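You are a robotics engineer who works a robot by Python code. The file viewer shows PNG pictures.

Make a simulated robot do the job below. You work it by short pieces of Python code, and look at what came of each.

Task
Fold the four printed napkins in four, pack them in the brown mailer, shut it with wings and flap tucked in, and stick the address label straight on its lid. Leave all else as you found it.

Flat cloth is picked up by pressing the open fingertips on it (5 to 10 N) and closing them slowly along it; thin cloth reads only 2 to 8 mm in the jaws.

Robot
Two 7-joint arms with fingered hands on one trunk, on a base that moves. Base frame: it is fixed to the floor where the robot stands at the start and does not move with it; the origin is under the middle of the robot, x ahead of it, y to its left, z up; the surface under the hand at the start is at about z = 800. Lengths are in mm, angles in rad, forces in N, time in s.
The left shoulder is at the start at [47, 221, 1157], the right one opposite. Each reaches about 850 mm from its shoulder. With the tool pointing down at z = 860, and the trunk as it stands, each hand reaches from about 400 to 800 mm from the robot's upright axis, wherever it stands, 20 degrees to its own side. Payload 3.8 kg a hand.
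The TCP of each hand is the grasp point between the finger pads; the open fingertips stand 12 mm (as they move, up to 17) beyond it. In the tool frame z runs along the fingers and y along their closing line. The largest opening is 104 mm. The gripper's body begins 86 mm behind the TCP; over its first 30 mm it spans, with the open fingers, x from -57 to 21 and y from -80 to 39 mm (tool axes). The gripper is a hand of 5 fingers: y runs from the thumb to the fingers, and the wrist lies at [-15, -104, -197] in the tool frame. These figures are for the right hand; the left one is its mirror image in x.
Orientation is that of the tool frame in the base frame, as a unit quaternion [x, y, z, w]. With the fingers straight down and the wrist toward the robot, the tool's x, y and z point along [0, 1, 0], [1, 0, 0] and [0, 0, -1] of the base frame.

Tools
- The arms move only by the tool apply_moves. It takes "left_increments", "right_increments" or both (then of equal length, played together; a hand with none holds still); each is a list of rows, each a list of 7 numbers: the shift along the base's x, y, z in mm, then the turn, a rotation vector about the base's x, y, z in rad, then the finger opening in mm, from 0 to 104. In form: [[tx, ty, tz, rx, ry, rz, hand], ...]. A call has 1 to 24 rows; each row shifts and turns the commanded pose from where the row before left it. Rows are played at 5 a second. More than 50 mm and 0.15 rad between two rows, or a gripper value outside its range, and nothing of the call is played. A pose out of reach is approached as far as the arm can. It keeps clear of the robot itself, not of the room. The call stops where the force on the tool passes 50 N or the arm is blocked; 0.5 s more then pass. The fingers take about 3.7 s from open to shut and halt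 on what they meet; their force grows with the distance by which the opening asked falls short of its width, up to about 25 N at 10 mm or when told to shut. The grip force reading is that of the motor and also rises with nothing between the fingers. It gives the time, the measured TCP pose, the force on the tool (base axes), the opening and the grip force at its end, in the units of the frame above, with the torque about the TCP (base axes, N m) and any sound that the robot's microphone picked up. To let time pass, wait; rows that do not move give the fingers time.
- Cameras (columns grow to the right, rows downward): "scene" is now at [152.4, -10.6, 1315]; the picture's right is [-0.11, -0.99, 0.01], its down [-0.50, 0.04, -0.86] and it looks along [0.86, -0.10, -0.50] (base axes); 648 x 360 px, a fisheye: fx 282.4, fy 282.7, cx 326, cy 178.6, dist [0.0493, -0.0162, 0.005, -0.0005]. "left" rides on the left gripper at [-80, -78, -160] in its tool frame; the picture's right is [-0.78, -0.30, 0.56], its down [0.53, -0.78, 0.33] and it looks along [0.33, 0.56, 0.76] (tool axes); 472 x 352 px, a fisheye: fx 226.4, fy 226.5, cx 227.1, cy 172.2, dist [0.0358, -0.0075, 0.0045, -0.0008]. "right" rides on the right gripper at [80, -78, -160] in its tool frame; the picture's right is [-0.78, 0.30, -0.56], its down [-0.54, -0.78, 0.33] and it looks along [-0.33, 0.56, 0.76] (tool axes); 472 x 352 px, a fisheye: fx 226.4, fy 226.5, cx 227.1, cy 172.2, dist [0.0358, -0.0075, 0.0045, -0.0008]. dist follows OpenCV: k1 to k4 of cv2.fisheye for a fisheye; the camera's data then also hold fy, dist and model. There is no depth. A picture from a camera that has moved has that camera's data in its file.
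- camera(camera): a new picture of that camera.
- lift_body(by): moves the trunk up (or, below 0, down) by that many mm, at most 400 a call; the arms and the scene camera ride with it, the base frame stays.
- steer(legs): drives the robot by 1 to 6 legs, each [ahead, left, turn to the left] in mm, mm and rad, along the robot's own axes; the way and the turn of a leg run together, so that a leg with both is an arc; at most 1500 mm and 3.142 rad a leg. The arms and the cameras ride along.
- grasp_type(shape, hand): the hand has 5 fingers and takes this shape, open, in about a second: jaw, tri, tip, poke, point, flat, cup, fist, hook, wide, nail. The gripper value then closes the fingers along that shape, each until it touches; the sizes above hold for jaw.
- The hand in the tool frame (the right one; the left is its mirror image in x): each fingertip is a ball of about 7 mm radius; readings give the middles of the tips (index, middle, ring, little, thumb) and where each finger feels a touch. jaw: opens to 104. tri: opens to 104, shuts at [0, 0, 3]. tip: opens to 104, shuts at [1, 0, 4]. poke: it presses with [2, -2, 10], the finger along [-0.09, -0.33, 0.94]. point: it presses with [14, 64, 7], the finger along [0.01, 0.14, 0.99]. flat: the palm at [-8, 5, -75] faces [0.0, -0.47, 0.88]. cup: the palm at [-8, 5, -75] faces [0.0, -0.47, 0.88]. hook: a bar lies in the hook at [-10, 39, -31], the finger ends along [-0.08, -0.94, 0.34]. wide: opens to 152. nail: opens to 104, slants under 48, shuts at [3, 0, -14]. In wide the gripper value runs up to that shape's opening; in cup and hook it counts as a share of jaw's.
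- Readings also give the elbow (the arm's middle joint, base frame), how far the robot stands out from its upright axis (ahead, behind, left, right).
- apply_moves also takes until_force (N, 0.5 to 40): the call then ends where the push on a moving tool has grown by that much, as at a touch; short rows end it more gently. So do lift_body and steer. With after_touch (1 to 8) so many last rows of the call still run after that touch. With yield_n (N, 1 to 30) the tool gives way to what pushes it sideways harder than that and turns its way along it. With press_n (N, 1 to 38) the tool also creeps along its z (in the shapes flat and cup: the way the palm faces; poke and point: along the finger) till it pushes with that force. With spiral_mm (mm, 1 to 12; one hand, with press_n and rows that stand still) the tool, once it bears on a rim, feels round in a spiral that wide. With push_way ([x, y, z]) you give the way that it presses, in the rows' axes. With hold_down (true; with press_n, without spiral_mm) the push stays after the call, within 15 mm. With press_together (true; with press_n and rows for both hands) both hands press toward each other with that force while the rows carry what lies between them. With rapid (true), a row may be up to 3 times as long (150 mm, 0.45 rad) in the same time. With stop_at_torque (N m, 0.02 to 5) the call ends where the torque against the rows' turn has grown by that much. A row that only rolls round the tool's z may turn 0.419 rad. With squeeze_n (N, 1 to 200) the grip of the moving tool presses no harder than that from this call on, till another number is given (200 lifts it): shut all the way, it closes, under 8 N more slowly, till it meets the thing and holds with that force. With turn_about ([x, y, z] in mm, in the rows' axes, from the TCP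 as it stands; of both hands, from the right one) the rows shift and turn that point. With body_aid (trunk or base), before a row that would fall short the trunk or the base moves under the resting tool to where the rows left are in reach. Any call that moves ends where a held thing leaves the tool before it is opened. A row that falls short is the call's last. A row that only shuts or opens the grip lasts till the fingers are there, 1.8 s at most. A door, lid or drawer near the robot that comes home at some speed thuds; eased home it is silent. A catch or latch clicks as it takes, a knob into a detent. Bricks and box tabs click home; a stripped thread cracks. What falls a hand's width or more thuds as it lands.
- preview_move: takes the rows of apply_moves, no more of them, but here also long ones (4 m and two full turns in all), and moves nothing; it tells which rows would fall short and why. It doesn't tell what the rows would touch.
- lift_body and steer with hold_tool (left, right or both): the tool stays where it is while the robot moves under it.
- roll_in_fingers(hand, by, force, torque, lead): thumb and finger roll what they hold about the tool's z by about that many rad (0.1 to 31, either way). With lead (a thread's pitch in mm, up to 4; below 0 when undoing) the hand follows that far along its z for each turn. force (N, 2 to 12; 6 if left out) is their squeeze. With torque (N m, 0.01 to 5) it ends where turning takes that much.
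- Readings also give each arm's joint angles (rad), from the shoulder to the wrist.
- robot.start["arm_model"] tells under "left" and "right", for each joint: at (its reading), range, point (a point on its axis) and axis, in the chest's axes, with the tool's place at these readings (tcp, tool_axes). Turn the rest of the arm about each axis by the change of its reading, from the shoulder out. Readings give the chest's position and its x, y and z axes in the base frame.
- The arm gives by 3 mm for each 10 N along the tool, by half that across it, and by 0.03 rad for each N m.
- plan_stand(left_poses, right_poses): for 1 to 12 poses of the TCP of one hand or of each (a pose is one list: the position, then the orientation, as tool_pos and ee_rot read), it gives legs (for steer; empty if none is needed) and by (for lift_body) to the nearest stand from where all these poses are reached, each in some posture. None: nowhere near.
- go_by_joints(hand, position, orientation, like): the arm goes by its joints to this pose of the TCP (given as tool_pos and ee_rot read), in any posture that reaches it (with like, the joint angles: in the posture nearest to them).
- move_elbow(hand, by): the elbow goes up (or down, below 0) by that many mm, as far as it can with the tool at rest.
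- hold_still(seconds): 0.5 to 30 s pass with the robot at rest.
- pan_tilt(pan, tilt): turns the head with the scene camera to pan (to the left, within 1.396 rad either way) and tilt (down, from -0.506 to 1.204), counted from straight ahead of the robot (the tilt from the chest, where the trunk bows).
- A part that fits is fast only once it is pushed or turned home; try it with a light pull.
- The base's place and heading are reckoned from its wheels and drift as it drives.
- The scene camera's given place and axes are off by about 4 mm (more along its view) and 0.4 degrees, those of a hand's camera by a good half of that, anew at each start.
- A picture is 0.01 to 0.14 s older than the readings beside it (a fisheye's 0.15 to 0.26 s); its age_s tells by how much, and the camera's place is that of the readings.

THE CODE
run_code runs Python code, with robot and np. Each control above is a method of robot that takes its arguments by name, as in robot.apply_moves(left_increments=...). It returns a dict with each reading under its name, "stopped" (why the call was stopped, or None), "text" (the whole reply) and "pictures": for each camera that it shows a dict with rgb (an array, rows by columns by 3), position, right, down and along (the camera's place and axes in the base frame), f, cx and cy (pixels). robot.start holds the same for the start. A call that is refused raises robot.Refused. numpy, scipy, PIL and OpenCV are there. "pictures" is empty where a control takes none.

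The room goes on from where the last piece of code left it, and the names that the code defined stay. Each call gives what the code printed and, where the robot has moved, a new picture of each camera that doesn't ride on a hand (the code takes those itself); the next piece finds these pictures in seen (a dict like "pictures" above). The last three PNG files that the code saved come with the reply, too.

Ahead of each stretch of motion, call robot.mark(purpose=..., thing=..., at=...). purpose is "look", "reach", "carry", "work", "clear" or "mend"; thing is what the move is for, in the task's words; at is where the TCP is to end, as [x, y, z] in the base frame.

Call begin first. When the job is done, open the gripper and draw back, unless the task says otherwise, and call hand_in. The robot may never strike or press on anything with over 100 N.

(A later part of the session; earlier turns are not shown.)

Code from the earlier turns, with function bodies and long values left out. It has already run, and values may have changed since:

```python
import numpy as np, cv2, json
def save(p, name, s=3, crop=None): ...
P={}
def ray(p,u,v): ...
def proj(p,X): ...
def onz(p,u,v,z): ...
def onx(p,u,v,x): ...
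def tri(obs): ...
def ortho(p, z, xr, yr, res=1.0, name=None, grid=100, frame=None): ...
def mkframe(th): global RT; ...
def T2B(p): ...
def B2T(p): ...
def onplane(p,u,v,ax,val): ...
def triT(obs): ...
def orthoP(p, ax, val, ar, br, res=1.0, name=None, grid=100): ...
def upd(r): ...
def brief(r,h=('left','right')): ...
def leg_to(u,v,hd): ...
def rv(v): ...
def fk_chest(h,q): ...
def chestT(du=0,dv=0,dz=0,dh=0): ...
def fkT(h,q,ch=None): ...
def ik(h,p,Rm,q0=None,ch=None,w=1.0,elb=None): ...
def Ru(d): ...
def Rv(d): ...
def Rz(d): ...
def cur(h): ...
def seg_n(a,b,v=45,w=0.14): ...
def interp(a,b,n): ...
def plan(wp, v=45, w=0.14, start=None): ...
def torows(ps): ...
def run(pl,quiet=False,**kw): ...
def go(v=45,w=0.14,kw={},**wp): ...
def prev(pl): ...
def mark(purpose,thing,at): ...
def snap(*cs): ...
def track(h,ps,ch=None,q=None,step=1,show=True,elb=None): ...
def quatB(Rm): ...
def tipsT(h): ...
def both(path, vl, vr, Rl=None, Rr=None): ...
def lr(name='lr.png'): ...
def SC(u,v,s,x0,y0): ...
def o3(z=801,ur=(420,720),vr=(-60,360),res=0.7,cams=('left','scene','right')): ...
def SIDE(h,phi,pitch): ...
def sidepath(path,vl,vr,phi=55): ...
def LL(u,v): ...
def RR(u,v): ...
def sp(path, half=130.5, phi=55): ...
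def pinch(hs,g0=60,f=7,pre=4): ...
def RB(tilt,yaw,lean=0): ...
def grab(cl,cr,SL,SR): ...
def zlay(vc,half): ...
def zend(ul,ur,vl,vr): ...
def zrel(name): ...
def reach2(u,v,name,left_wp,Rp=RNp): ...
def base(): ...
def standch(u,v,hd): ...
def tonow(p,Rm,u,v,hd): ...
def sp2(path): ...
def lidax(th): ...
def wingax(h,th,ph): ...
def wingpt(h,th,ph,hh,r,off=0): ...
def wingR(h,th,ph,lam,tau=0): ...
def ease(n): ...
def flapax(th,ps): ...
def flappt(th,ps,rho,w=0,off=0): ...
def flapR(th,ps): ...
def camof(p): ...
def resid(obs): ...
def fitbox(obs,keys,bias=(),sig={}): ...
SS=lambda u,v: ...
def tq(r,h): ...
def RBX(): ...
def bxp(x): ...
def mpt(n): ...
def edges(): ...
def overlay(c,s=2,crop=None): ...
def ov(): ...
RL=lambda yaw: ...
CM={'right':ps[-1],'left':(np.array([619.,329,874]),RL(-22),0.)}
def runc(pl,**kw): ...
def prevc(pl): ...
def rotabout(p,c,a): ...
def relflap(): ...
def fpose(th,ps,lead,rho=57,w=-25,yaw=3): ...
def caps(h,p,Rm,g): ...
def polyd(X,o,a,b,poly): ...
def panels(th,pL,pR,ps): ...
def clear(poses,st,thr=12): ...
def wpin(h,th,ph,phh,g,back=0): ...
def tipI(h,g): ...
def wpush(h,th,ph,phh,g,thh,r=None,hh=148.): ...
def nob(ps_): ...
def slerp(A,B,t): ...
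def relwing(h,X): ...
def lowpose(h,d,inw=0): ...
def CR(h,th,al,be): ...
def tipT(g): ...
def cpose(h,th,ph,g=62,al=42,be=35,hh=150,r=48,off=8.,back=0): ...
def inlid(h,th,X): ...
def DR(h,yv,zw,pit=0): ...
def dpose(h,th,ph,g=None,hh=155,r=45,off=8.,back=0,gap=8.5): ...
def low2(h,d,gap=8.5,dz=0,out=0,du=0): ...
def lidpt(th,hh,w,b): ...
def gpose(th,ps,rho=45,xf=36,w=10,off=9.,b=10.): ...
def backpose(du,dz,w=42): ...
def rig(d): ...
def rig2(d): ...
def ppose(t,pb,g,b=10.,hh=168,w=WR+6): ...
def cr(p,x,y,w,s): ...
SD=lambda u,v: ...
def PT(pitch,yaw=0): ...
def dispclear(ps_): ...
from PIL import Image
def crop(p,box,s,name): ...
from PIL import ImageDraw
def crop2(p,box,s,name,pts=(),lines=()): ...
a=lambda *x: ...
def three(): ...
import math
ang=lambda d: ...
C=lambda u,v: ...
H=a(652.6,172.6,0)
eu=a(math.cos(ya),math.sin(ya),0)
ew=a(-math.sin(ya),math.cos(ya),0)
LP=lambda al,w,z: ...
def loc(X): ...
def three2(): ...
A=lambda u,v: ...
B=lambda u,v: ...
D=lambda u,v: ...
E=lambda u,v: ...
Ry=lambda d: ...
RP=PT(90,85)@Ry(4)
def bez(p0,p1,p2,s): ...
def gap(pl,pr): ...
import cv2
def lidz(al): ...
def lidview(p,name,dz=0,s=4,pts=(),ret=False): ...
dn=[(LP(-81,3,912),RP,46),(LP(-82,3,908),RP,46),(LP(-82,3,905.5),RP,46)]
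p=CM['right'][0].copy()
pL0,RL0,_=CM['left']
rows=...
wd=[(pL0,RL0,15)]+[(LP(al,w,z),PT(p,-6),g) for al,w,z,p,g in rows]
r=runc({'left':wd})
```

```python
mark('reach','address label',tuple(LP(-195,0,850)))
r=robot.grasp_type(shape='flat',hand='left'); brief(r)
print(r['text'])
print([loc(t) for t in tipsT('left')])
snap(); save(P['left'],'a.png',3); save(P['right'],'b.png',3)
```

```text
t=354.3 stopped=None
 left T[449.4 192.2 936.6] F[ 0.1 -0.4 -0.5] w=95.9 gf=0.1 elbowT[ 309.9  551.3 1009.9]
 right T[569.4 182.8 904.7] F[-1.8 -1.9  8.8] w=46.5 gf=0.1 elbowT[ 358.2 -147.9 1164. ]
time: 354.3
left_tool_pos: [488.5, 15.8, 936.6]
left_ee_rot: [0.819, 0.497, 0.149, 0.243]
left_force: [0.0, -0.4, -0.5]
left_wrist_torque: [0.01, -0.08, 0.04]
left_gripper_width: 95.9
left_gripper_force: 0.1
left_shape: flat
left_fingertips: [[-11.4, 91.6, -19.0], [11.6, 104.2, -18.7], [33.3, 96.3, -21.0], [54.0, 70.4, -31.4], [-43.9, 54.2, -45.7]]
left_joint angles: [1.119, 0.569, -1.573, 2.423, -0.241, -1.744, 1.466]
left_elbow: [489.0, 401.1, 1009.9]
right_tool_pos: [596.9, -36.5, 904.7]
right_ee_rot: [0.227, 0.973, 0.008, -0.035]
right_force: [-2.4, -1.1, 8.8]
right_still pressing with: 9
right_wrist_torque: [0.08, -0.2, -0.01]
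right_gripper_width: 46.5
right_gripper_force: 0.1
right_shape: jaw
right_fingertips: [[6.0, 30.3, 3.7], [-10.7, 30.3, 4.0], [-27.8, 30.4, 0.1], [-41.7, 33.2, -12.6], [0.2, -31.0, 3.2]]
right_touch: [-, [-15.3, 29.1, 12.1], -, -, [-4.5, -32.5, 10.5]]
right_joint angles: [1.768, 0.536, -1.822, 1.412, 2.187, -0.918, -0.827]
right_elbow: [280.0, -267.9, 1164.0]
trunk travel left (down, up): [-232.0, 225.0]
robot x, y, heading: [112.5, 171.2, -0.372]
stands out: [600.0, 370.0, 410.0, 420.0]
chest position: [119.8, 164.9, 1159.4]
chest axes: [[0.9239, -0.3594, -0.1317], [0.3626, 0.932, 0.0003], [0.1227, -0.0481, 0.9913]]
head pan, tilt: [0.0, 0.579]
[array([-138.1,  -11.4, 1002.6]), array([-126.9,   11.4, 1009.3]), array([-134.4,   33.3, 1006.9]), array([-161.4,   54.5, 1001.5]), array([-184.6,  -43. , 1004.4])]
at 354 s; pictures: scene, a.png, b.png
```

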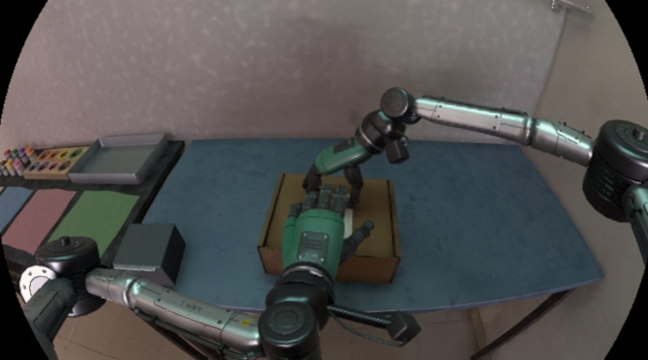

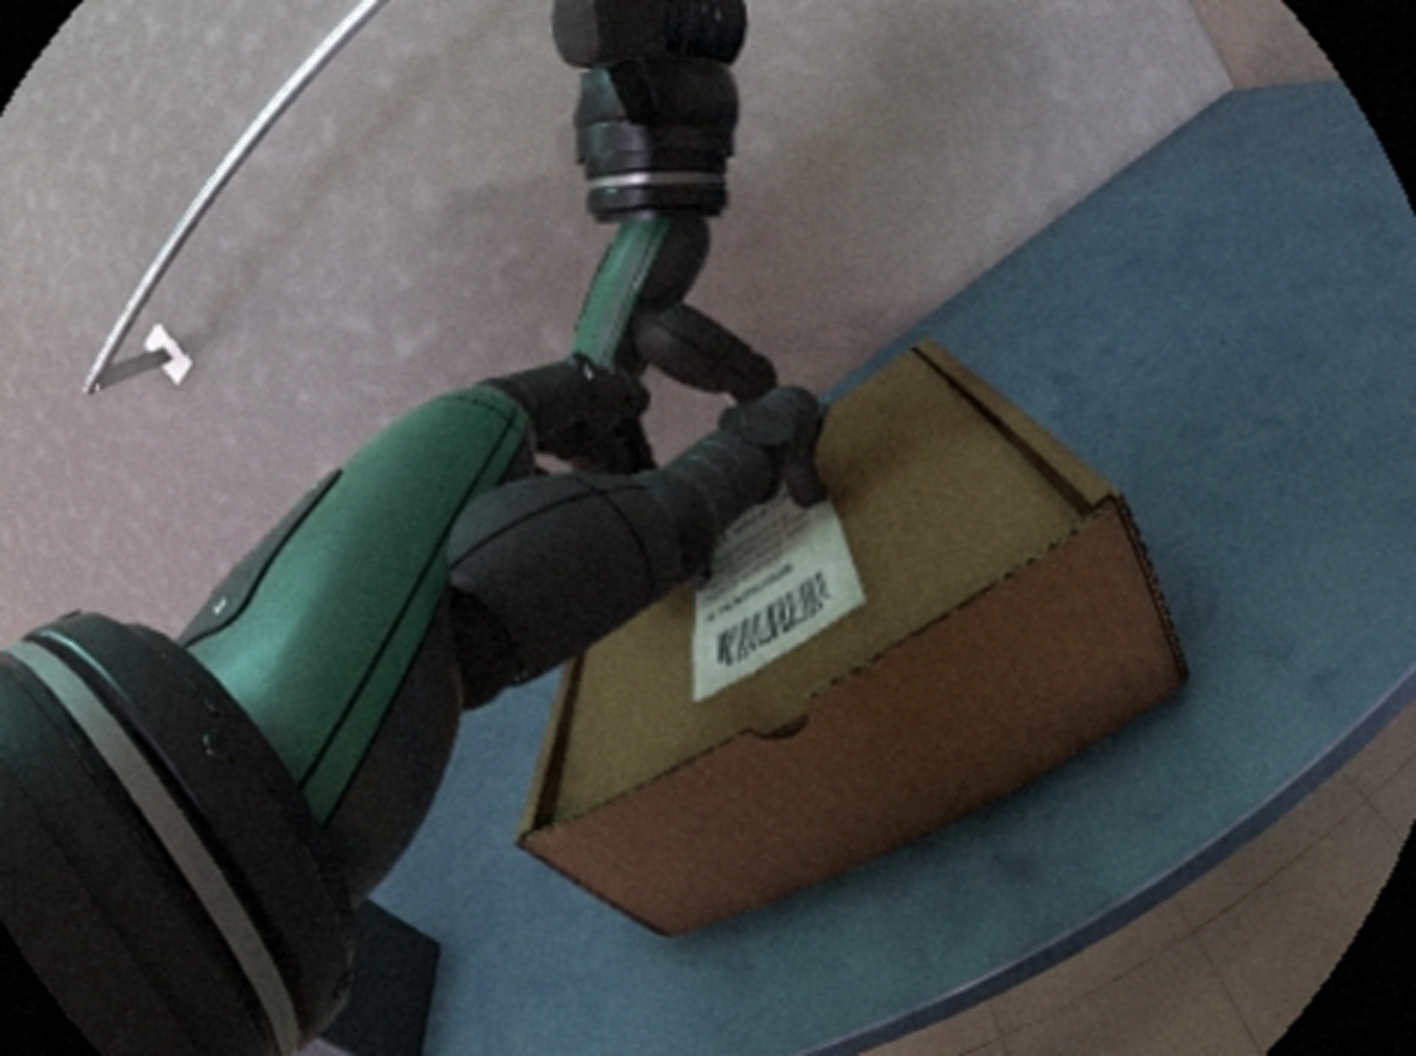

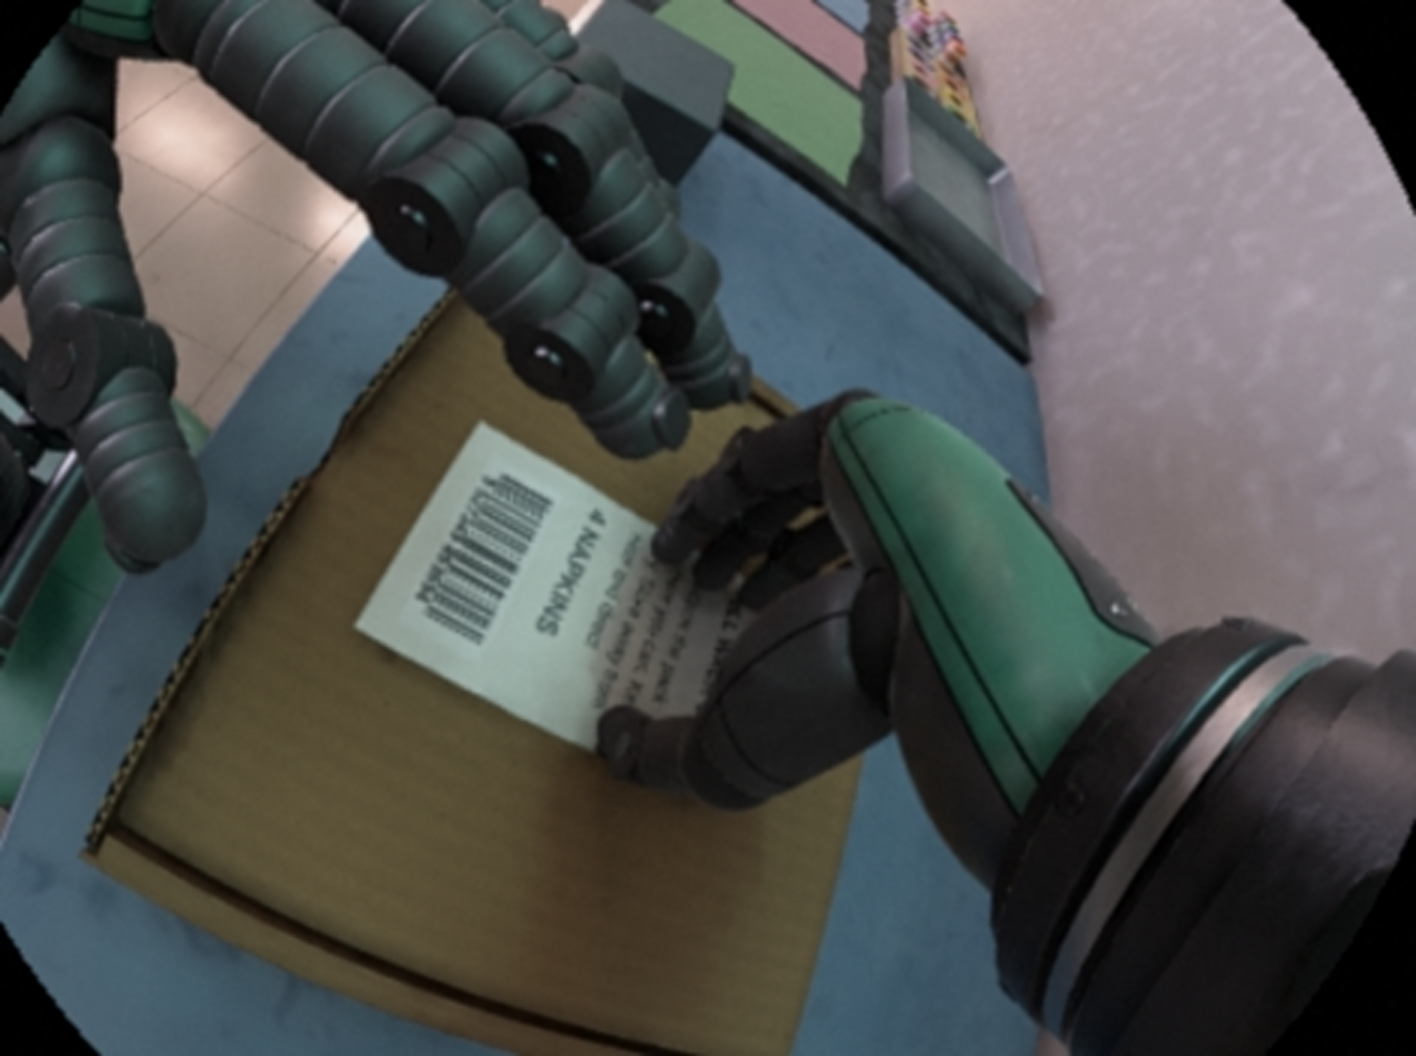

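```python
FT=np.array([[-11.4, 91.6, -19.0], [11.6, 104.2, -18.7], [33.3, 96.3, -21.0], [54.0, 70.4, -31.4], [-43.9, 54.2, -45.7]])
def RF(p,roll,yaw=-5.1): return rv(eu*math.radians(-roll))@PT(p,yaw)
def flatpose(al,w,z,R): return LP(al,w,z)-R@FT[1]
for p_ in (72,74,76,78):
    for ro in (4,5,6):
        R=RF(p_,ro); t=np.array([loc(flatpose(-106,3.5,900,R)+R@f) for f in FT]); print(p_,ro,np.round(t[:,2]-lidz(t[:,0]),1))
RFl=RF(75,4.7)
print(np.array([loc(flatpose(-106,3.5,900,RFl)+RFl@f) for f in FT]))
pc,Rc=cur('left'); CM['left']=(CM['left'][0],CM['left'][1],96)
m0=loc(CM['left'][0]+CM['left'][1]@FT[1]); print(m0)
ss=[0.06,0.18,0.34,0.52,0.69,0.83,0.93,1.0]
land=[]
for s in ss:
    R=slerp(CM['left'][1],RFl,min(1,s*1.1)); m=bez(m0,a(-128,4,935),a(-107,3.5,909),s); land.append((flatpose(*m,R),R,96))
stroke=[(flatpose(al,3.5,900+(al+106)*7/198,RFl),RFl,96) for al in np.linspace(-106,-153,7)]
prevc({'left':land+stroke})
N2,X2,R2=caps('right',*cur('right'),46)
for q in land:
    tips=np.array([q[0]+q[1]@f for f in FT])+4*eu+3*ew
    d=np.linalg.norm(tips[:,None]-X2[None],axis=2)-R2[None]-8
    print(np.round(loc(q[0])),np.round(d.min(1)))
```

```text
72 4 [ 7.2  8.7  7.3  8.7 24.8]
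72 5 [ 7.6  8.7  6.9  8.  25.7]
72 6 [ 8.   8.7  6.5  7.2 26.7]
74 4 [ 7.6  8.7  7.6  9.9 26.7]
74 5 [ 8.   8.7  7.2  9.2 27.7]
74 6 [ 8.4  8.7  6.8  8.5 28.6]
76 4 [ 8.   8.7  7.8 11.2 28.6]
76 5 [ 8.4  8.7  7.5 10.5 29.6]
76 6 [ 8.8  8.7  7.1  9.7 30.5]
78 4 [ 8.5  8.7  8.1 12.4 30.5]
78 5 [ 8.9  8.7  7.8 11.7 31.5]
78 6 [ 9.3  8.7  7.4 10.9 32.4]
[[-118.2  -19.7  898.9]
 [-106.     3.5  900. ]
 [-114.2   25.1  898.4]
 [-141.9   46.   900. ]
 [-161.3  -50.7  917.6]]
[-127.6   13.4 1009.4]
15 rows: every row is in reach
left fingertips at the last pose, as now bent (base frame): [[513.0, -21.0, 898.0], [535.0, -7.0, 897.0], [537.0, 16.0, 896.0], [521.0, 48.0, 897.0], [462.0, -31.0, 916.0]]
[-206.    2.  930.] [33. 19. 28. 60. 59.]
[-209.   -1.  917.] [36. 20. 27. 57. 70.]
[-211.   -4.  902.] [34. 27. 27. 53. 73.]
[-211.   -7.  888.] [32. 33. 27. 50. 71.]
[-210.  -10.  878.] [28. 28. 21. 46. 68.]
[-208.  -11.  873.] [24. 22. 15. 41. 65.]
[-206.  -12.  869.] [21. 18. 11. 38. 61.]
[-203.  -12.  865.] [18. 15.  7. 35. 59.]
at 354 s; pictures: scene
```

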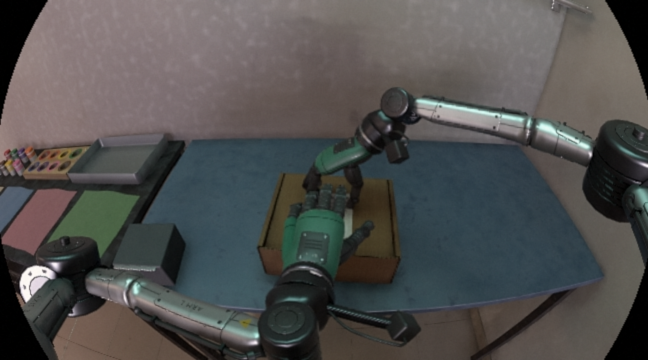

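```python
RFl=RF(75,4.0)
CM['left']=(CM['left'][0],CM['left'][1],104)
land=[]
for s in ss:
    R=slerp(CM['left'][1],RFl,min(1,s*1.1)); m=bez(m0,a(-128,4,935),a(-107,3.5,908),s); land.append((flatpose(*m,R),R,104))
r=runc({'left':land})
print([loc(t) for t in tipsT('left')])
mark('work','address label',tuple(flatpose(-153,3.5,898,RFl)))
p=CM['left'][0].copy()
r=runc({'left':[(p,RFl,104)]*7},press_n=7)
show=lambda r:print([l for l in r['text'].split('\n') if any(k in l for k in ('touch','fingertips','force:','sound','press','push'))])
show(r)
print([loc(t) for t in tipsT('left')]); print(loc(CM['left'][0]),loc(cur('left')[0]))
snap(); lidview(P['right'],'a.png',pts=tipsT('left')); save(P['left'],'b.png',3)
```

```text
t=356.4 stopped=None
 left T[450.4 177.2 863.5] F[-0.4  0.1 -0.3] w=0.0 gf=0.0 elbowT[300.3 545.3 991.1]
[array([-115.1,  -21.5,  912. ]), array([-104.3,    1. ,  907.8]), array([-113.7,   23.2,  909.3]), array([-139.4,   45.1,  914.8]), array([-158.1,  -51.7,  926.5])]
t=358.3 stopped=None
 left T[445.7 176.4 845.5] F[-1.   0.1  2.9] w=0.0 gf=0.0 elbowT[294.  545.  984.1]
['left_force: [-0.9, 0.5, 2.9]', 'left_mean force: [-0.35, 0.22, 0.8]', 'left_gripper_force: 0.0', 'left_fingertips: [[-12.0, 97.1, -25.1], [11.4, 107.5, -22.1], [32.3, 99.4, -25.2], [54.8, 74.6, -37.1], [-42.5, 57.8, -46.8]]', 'left_touch: [-, [10.6, 106.5, -16.4], [32.8, 97.1, -21.0], -, -]', 'right_force: [-1.7, -1.6, 9.3]', 'right_mean force: [-2.3, -1.29, 9.22]', 'right_still pressing with: 9', 'right_gripper_force: 0.1', 'right_fingertips: [[6.0, 30.3, 3.7], [-10.7, 30.3, 4.0], [-27.8, 30.4, 0.1], [-41.7, 33.2, -12.6], [0.2, -31.0, 3.2]]', 'right_touch: [-, [-15.5, 28.5, 10.9], -, -, [-5.6, -33.4, 10.4]]']
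[array([-119.7,  -23.3,  896.5]), array([-108.8,   -0. ,  894.8]), array([-117.4,   20.9,  894.2]), array([-144.5,   43.7,  897.5]), array([-163.5,  -53. ,  908.8])]
[-202.8  -11.2  863.9] [-206.5  -14.6  845.5]
at 358 s; pictures: scene, a.png, b.png
```

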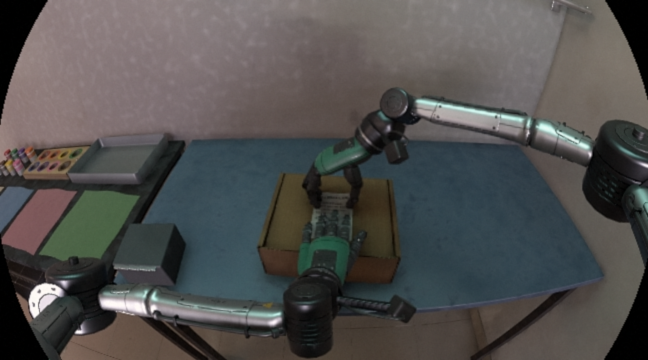

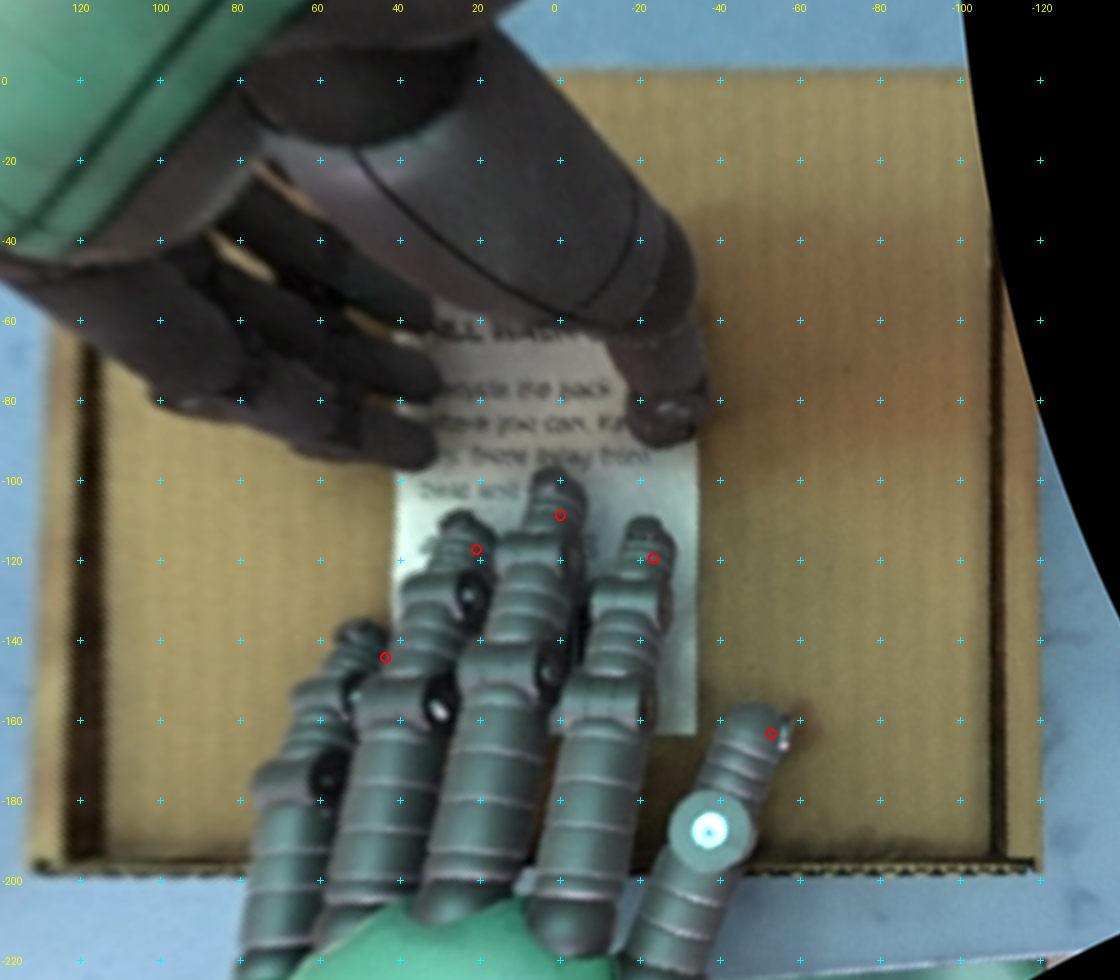

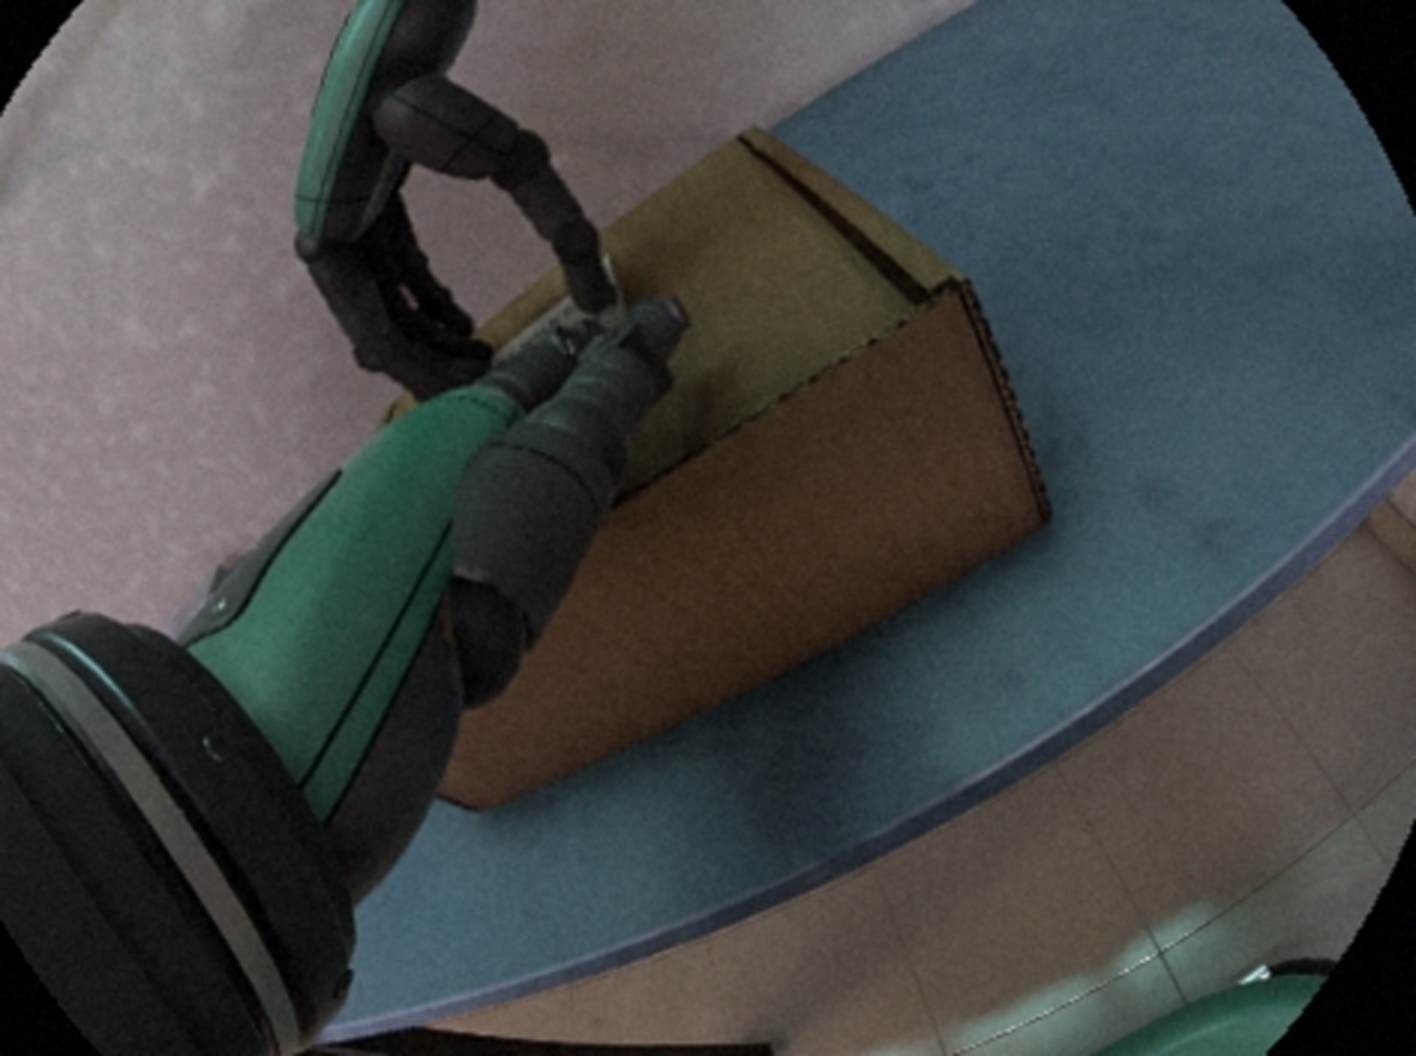

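```python
fm=a(11.4,107.5,-22.1)
pc,Rc=cur('left'); CM['left']=(pc.copy(),RFl,104)
mt=loc(pc+RFl@fm); print(mt)
def fp(dal,dw,p,ro):
    R=RF(p,ro); return (LP(mt[0]+dal,mt[1]+dw,mt[2]+dal*7/198)-R@fm,R,104)
st=[fp(0,0,75,3),fp(0,0,75,2),fp(0,0,75,1.5),fp(-3,0.3,75.3,1.5),fp(-9,0.7,75.7,1.5),fp(-16,1,76.1,1.5),fp(-23,1.3,76.5,1.5),fp(-30,1.6,77,1.5),fp(-37,2,77.4,1.5),fp(-43,2,77.8,1.5),fp(-46,2,78,1.5),fp(-46,2,78,1.5)]
r=runc({'left':st},press_n=7,hold_down=True)
show(r)
print([loc(t) for t in tipsT('left')]); print([loc(t) for t in tipsT('right')])
snap(); lidview(P['right'],'a.png',pts=tipsT('left')); save(P['left'],'b.png',3)
```

```text
[-108.4    0.2  893.8]
t=361.2 stopped=None
 left T[400.3 184.9 849.5] F[ 2.4 -0.3  5.2] w=95.9 gf=0.0 elbowT[287.6 542.5 973.9]
['left_force: [2.1, -1.1, 5.2]', 'left_still pressing with: 7', 'left_gripper_force: 0.0', 'left_fingertips: [[-12.0, 96.7, -25.1], [10.9, 106.5, -19.5], [33.5, 96.7, -22.7], [54.8, 74.6, -37.1], [-42.5, 57.8, -46.8]]', 'left_touch: [-, [11.1, 106.5, -14.8], [33.3, 96.3, -17.1], -, -]', 'right_force: [-2.1, -1.7, 9.6]', 'right_still pressing with: 9', 'right_gripper_force: 0.1', 'right_fingertips: [[6.0, 30.3, 3.7], [-10.7, 30.3, 4.0], [-27.8, 30.4, 0.1], [-41.7, 33.2, -12.6], [0.2, -31.0, 3.2]]', 'right_touch: [-, [-15.1, 29.2, 11.5], -, -, -]']
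[array([-164. ,  -21.1,  896.3]), array([-153.2,    1.6,  892.5]), array([-163.4,   24.3,  892.8]), array([-188.2,   45.8,  901.3]), array([-206.9,  -51.3,  909.3])]
[array([-90.1,  33.5, 901.7]), array([-73.4,  33.5, 900.2]), array([-56.1,  33.6, 902.8]), array([-41.3,  36.4, 914.5]), array([-84.2, -27.8, 901.7])]
at 361 s; pictures: scene, a.png, b.png
```

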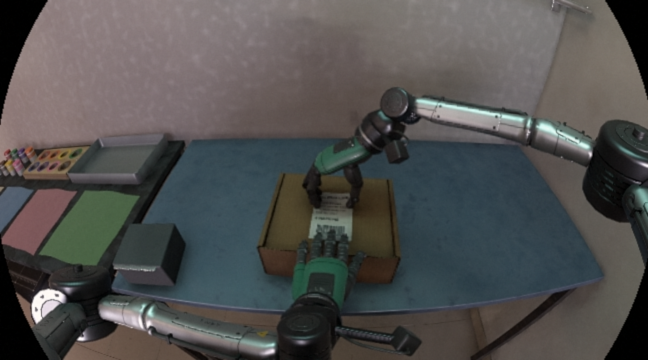

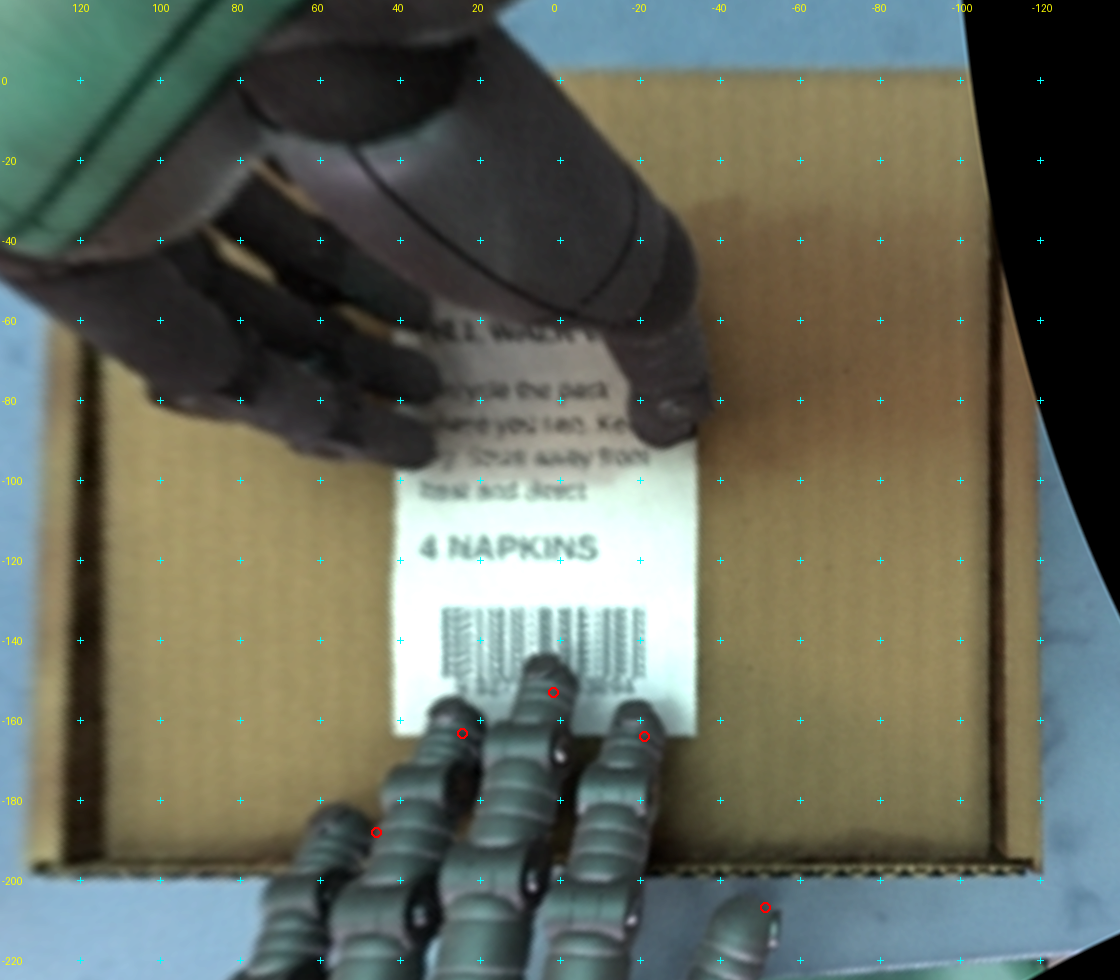

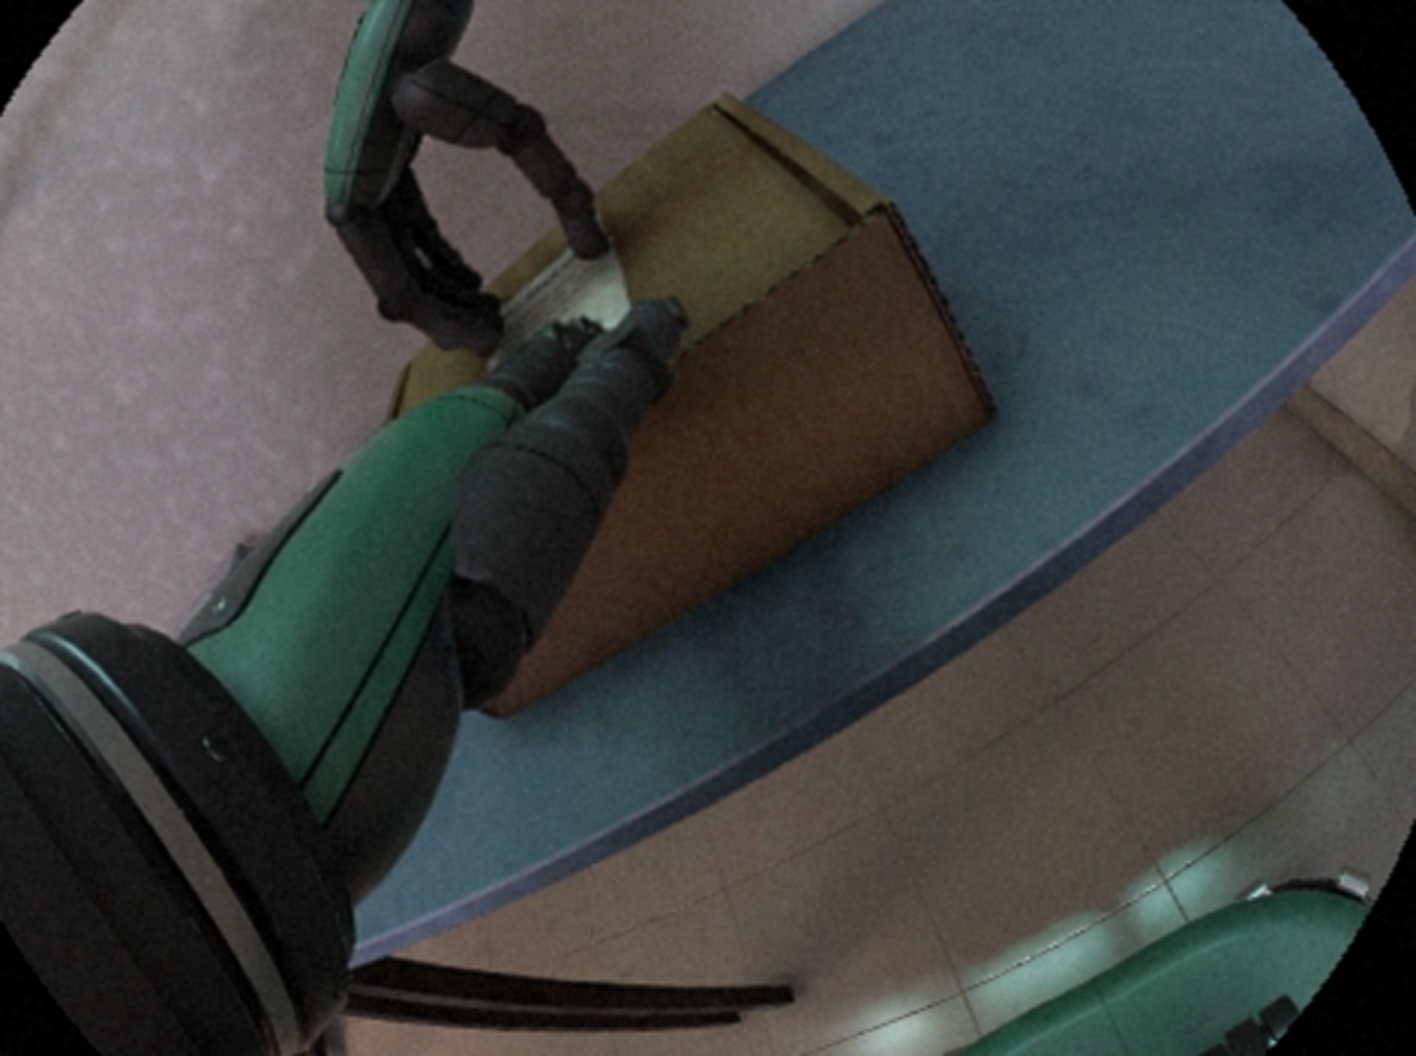

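```python
fm=a(10.9,106.5,-19.5)
pc,Rc=cur('left'); R0=RF(78,1.5); CM['left']=(pc.copy(),R0,104)
mt=loc(pc+R0@fm); print(mt)
st=[fp(-3,0,79,1.5),fp(-9,0.5,80.5,1.5),fp(-15,1,82,1.5),fp(-21,1.5,83.5,1.5),fp(-25,2,84.5,1.5),fp(-26,2,85,1.5),fp(-26,2,85,1.5)]
prevc({'left':st})
mark('work','address label',tuple(st[-1][0]))
r=runc({'left':st},press_n=9,hold_down=True)
show(r)
print([loc(t) for t in tipsT('left')]); print([loc(t) for t in tipsT('right')])
print([l for l in r['text'].split('\n') if 'torque' in l])
snap(); lidview(P['right'],'a.png',pts=tipsT('left')); save(P['left'],'b.png',3)
```

```text
[-152.3    1.8  890.4]
7 rows: every row is in reach
left fingertips at the last pose, as now bent (base frame): [[490.0, -8.0, 892.0], [511.0, 8.0, 888.0], [511.0, 32.0, 889.0], [501.0, 62.0, 901.0], [441.0, -15.0, 912.0]]
t=363.1 stopped=None
 left T[369.3 189.9 858.1] F[ 4.3 -1.1  7.4] w=95.9 gf=0.0 elbowT[285.5 539.5 969. ]
['left_force: [3.6, -2.6, 7.4]', 'left_still pressing with: 9', 'left_gripper_force: 0.0', 'left_fingertips: [[-12.0, 96.7, -25.1], [10.7, 107.3, -21.6], [33.5, 96.8, -24.3], [54.8, 74.6, -37.1], [-40.1, 56.9, -46.9]]', 'left_touch: [[-12.4, 89.3, -24.0], [10.9, 107.2, -15.6], [33.1, 88.5, -25.4], -, -]', 'right_force: [-2.5, -1.1, 8.5]', 'right_still pressing with: 9', 'right_gripper_force: 0.0', 'right_fingertips: [[6.0, 30.3, 3.7], [-10.7, 30.3, 4.0], [-26.5, 30.8, 0.0], [-41.7, 33.2, -12.6], [0.2, -31.0, 3.2]]', 'right_touch: [-, [-14.9, 28.2, 11.2], -, -, [-6.0, -33.4, 11.5]]']
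[array([-190.4,  -18.8,  894.2]), array([-179.5,    3.9,  891.4]), array([-190.4,   26.7,  892.4]), array([-213.9,   48.2,  902.1]), array([-232.3,  -46.6,  912. ])]
[array([-90.1,  33.4, 901. ]), array([-73.5,  33.4, 899.5]), array([-57.4,  33.9, 902.4]), array([-41.4,  36.3, 913.9]), array([-84.3, -27.9, 901.1])]
['left_wrist_torque: [-0.19, -0.69, -0.11]', 'right_wrist_torque: [0.08, -0.16, 0.02]']
at 363 s; pictures: scene, a.png, b.png
```

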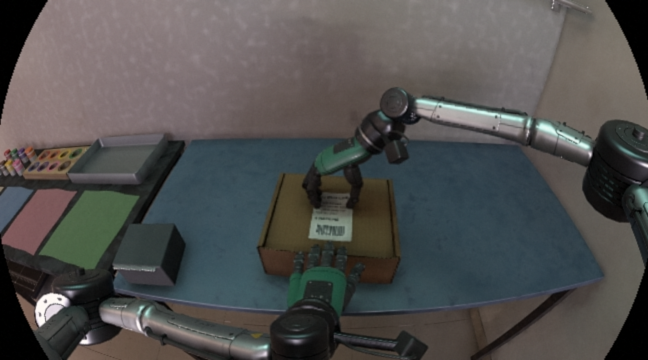

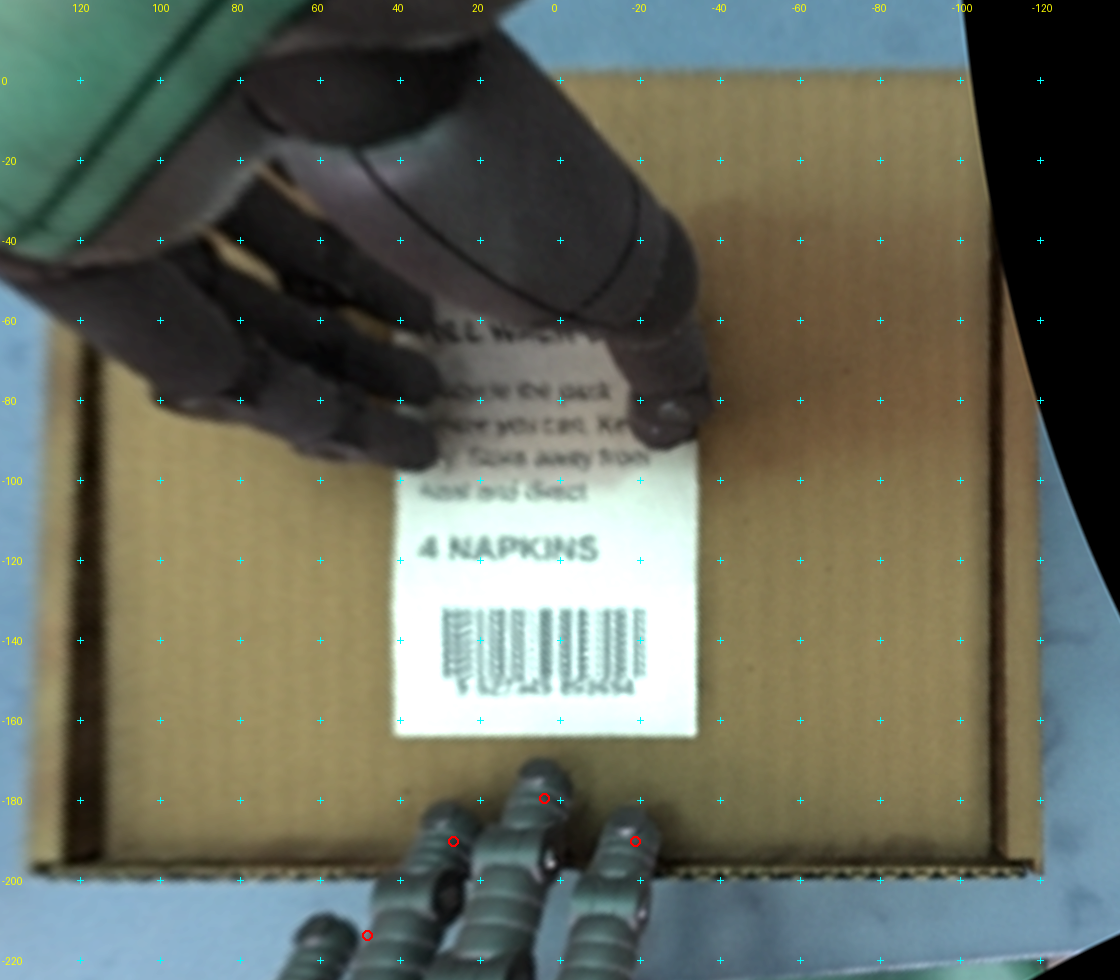

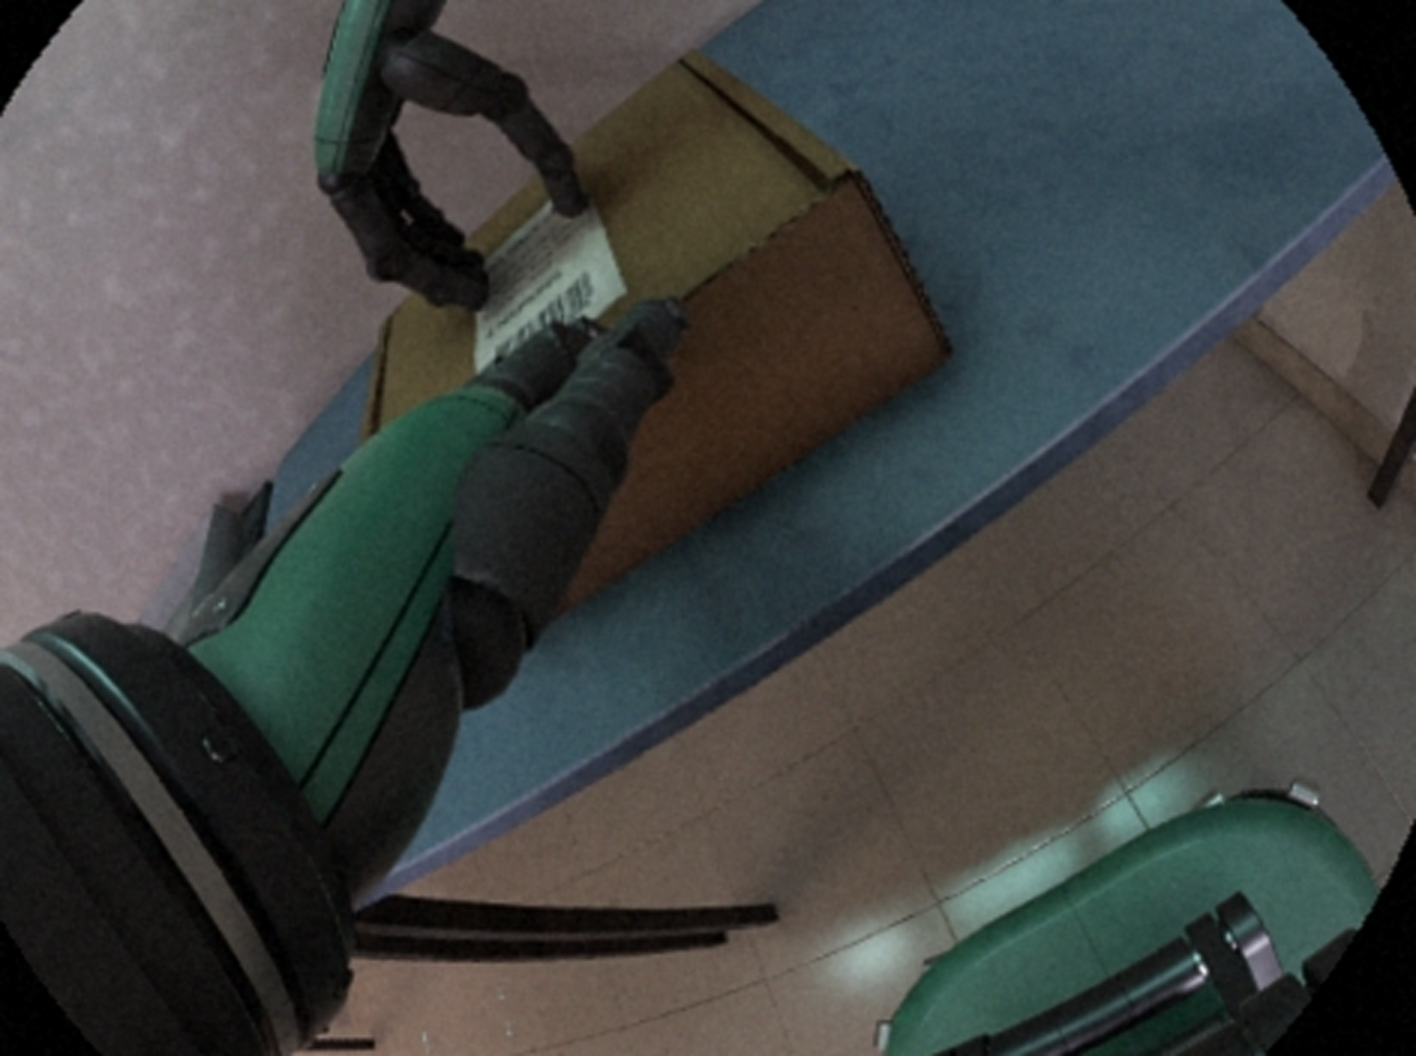

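```python
pc,Rc=cur('right'); CM['right']=(pc.copy(),RP,46); c0=loc(pc); print(c0)
RP2=PT(89.6,85)@Ry(4)
def rp(dal,dw,R=RP2): return (LP(c0[0]+dal,c0[1]+dw,c0[2]+dal*7/198),R,46)
s1=[rp(2,1),rp(7,2),rp(13,2.5),rp(17,2.5),rp(18.5,2.5)]
s2=[rp(d,2.5) for d in (16,10,2,-7,-16,-25,-34,-43,-52,-61,-69,-75,-78,-78)]
prevc({'right':s1+s2})
mark('work','address label',tuple(s2[-1][0]))
r=runc({'right':s1},press_n=7,hold_down=True)
show(r); print([l for l in r['text'].split('\n') if 'torque' in l])
print([loc(t) for t in tipsT('right')])
snap(); lidview(P['right'],'a.png',pts=tipsT('right'))
```

```text
[-83.8   3.1 904.3]
19 rows: every row is in reach
right fingertips at the last pose, as now bent (base frame): [[536.0, 30.0, 894.0], [551.0, 23.0, 892.0], [566.0, 16.0, 895.0], [581.0, 11.0, 906.0], [514.0, -27.0, 894.0]]
t=364.6 stopped=None
 right T[586.2 185.6 905.1] F[-4.8 -0.1  8. ] w=48.1 gf=0.1 elbowT[ 363.5 -136.4 1158. ]
['left_force: [3.7, -0.3, 9.3]', 'left_still pressing with: 9', 'left_gripper_force: 0.1', 'left_fingertips: [[-12.4, 96.0, -24.2], [12.0, 105.1, -19.9], [32.8, 98.3, -25.1], [54.8, 74.6, -37.1], [-40.1, 56.9, -46.9]]', 'left_touch: [[-10.6, 91.6, -22.0], [12.0, 105.0, -14.2], [32.8, 92.4, -21.5], -, -]', 'right_force: [-4.5, 1.6, 8.0]', 'right_still pressing with: 7', 'right_gripper_force: 0.1', 'right_fingertips: [[6.0, 30.3, 3.7], [-12.0, 34.0, 3.6], [-28.2, 31.0, -0.4], [-41.7, 33.2, -12.6], [1.9, -30.7, 3.2]]', 'right_touch: [-, [-16.7, 33.0, 11.6], -, -, [-3.5, -33.7, 10.7]]']
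['left_wrist_torque: [-0.34, -0.84, 0.1]', 'right_wrist_torque: [0.12, -0.17, 0.02]']
[array([-73.7,  37.4, 902.1]), array([-55.7,  41.2, 901. ]), array([-39.2,  38.2, 903.8]), array([-24.9,  40.3, 915. ]), array([-69.3, -23.6, 901.7])]
at 365 s; pictures: scene, a.png
```

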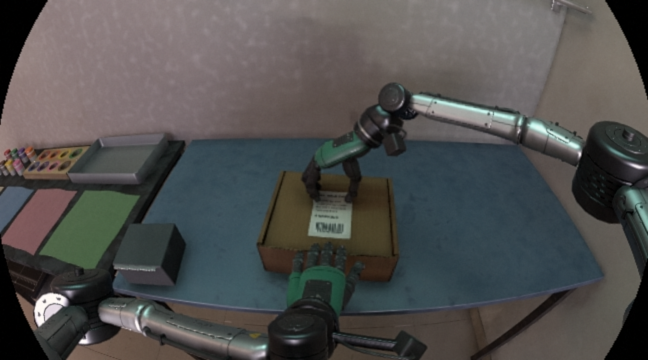

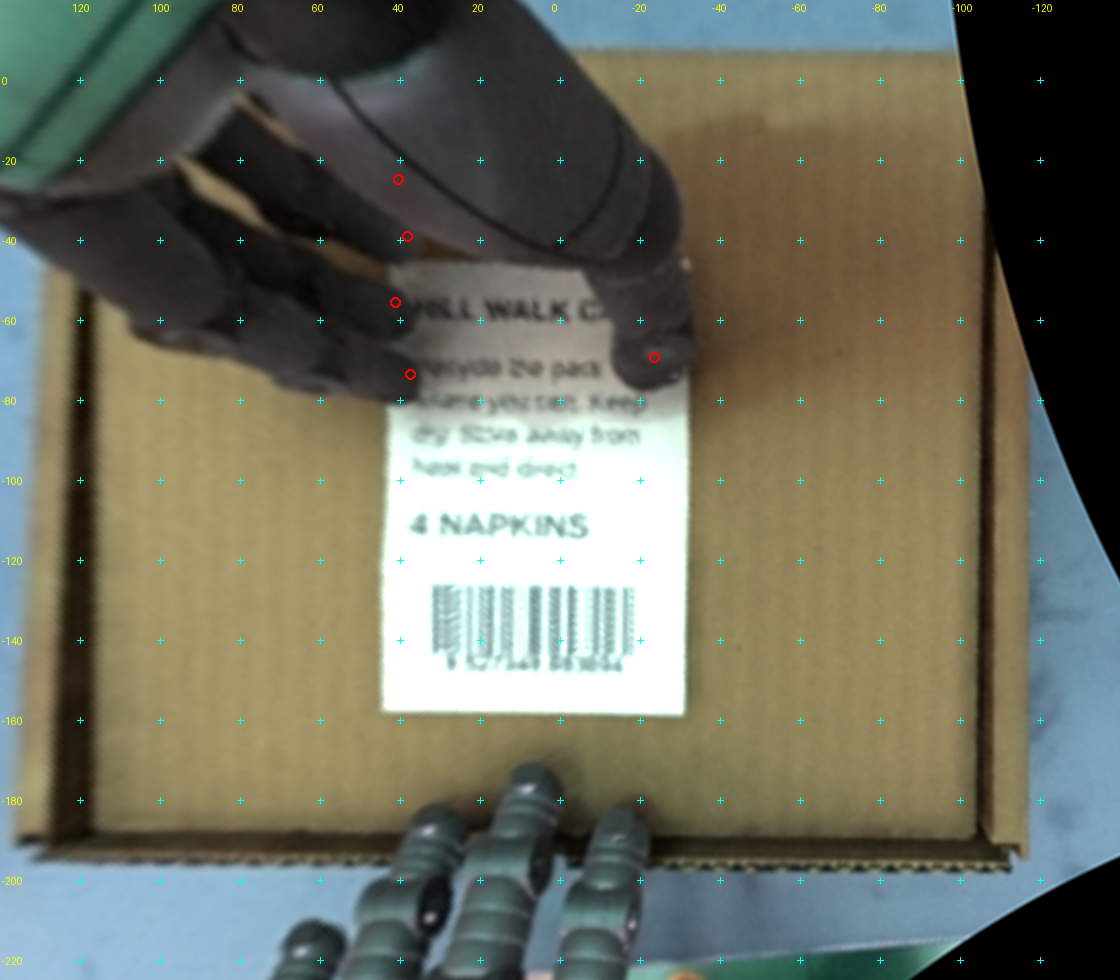

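```python
crop2(P['left'],(100,0,340,220),5,'a.png'); save(P['right'],'b.png',3); crop2(P['scene'],(245,160,415,295),7,'c.png')
print([loc(t) for t in tipsT('left')], loc(cur('left')[0]))
```

```text
[array([-191.1,  -18.1,  895.9]), array([-181.6,    6.2,  892.1]), array([-189.1,   27.1,  895.9]), array([-214.1,   49.3,  904.4]), array([-232.5,  -45.5,  914.4])] [-283.5   -6.9  860. ]
at 365 s; pictures: a.png, b.png, c.png
```

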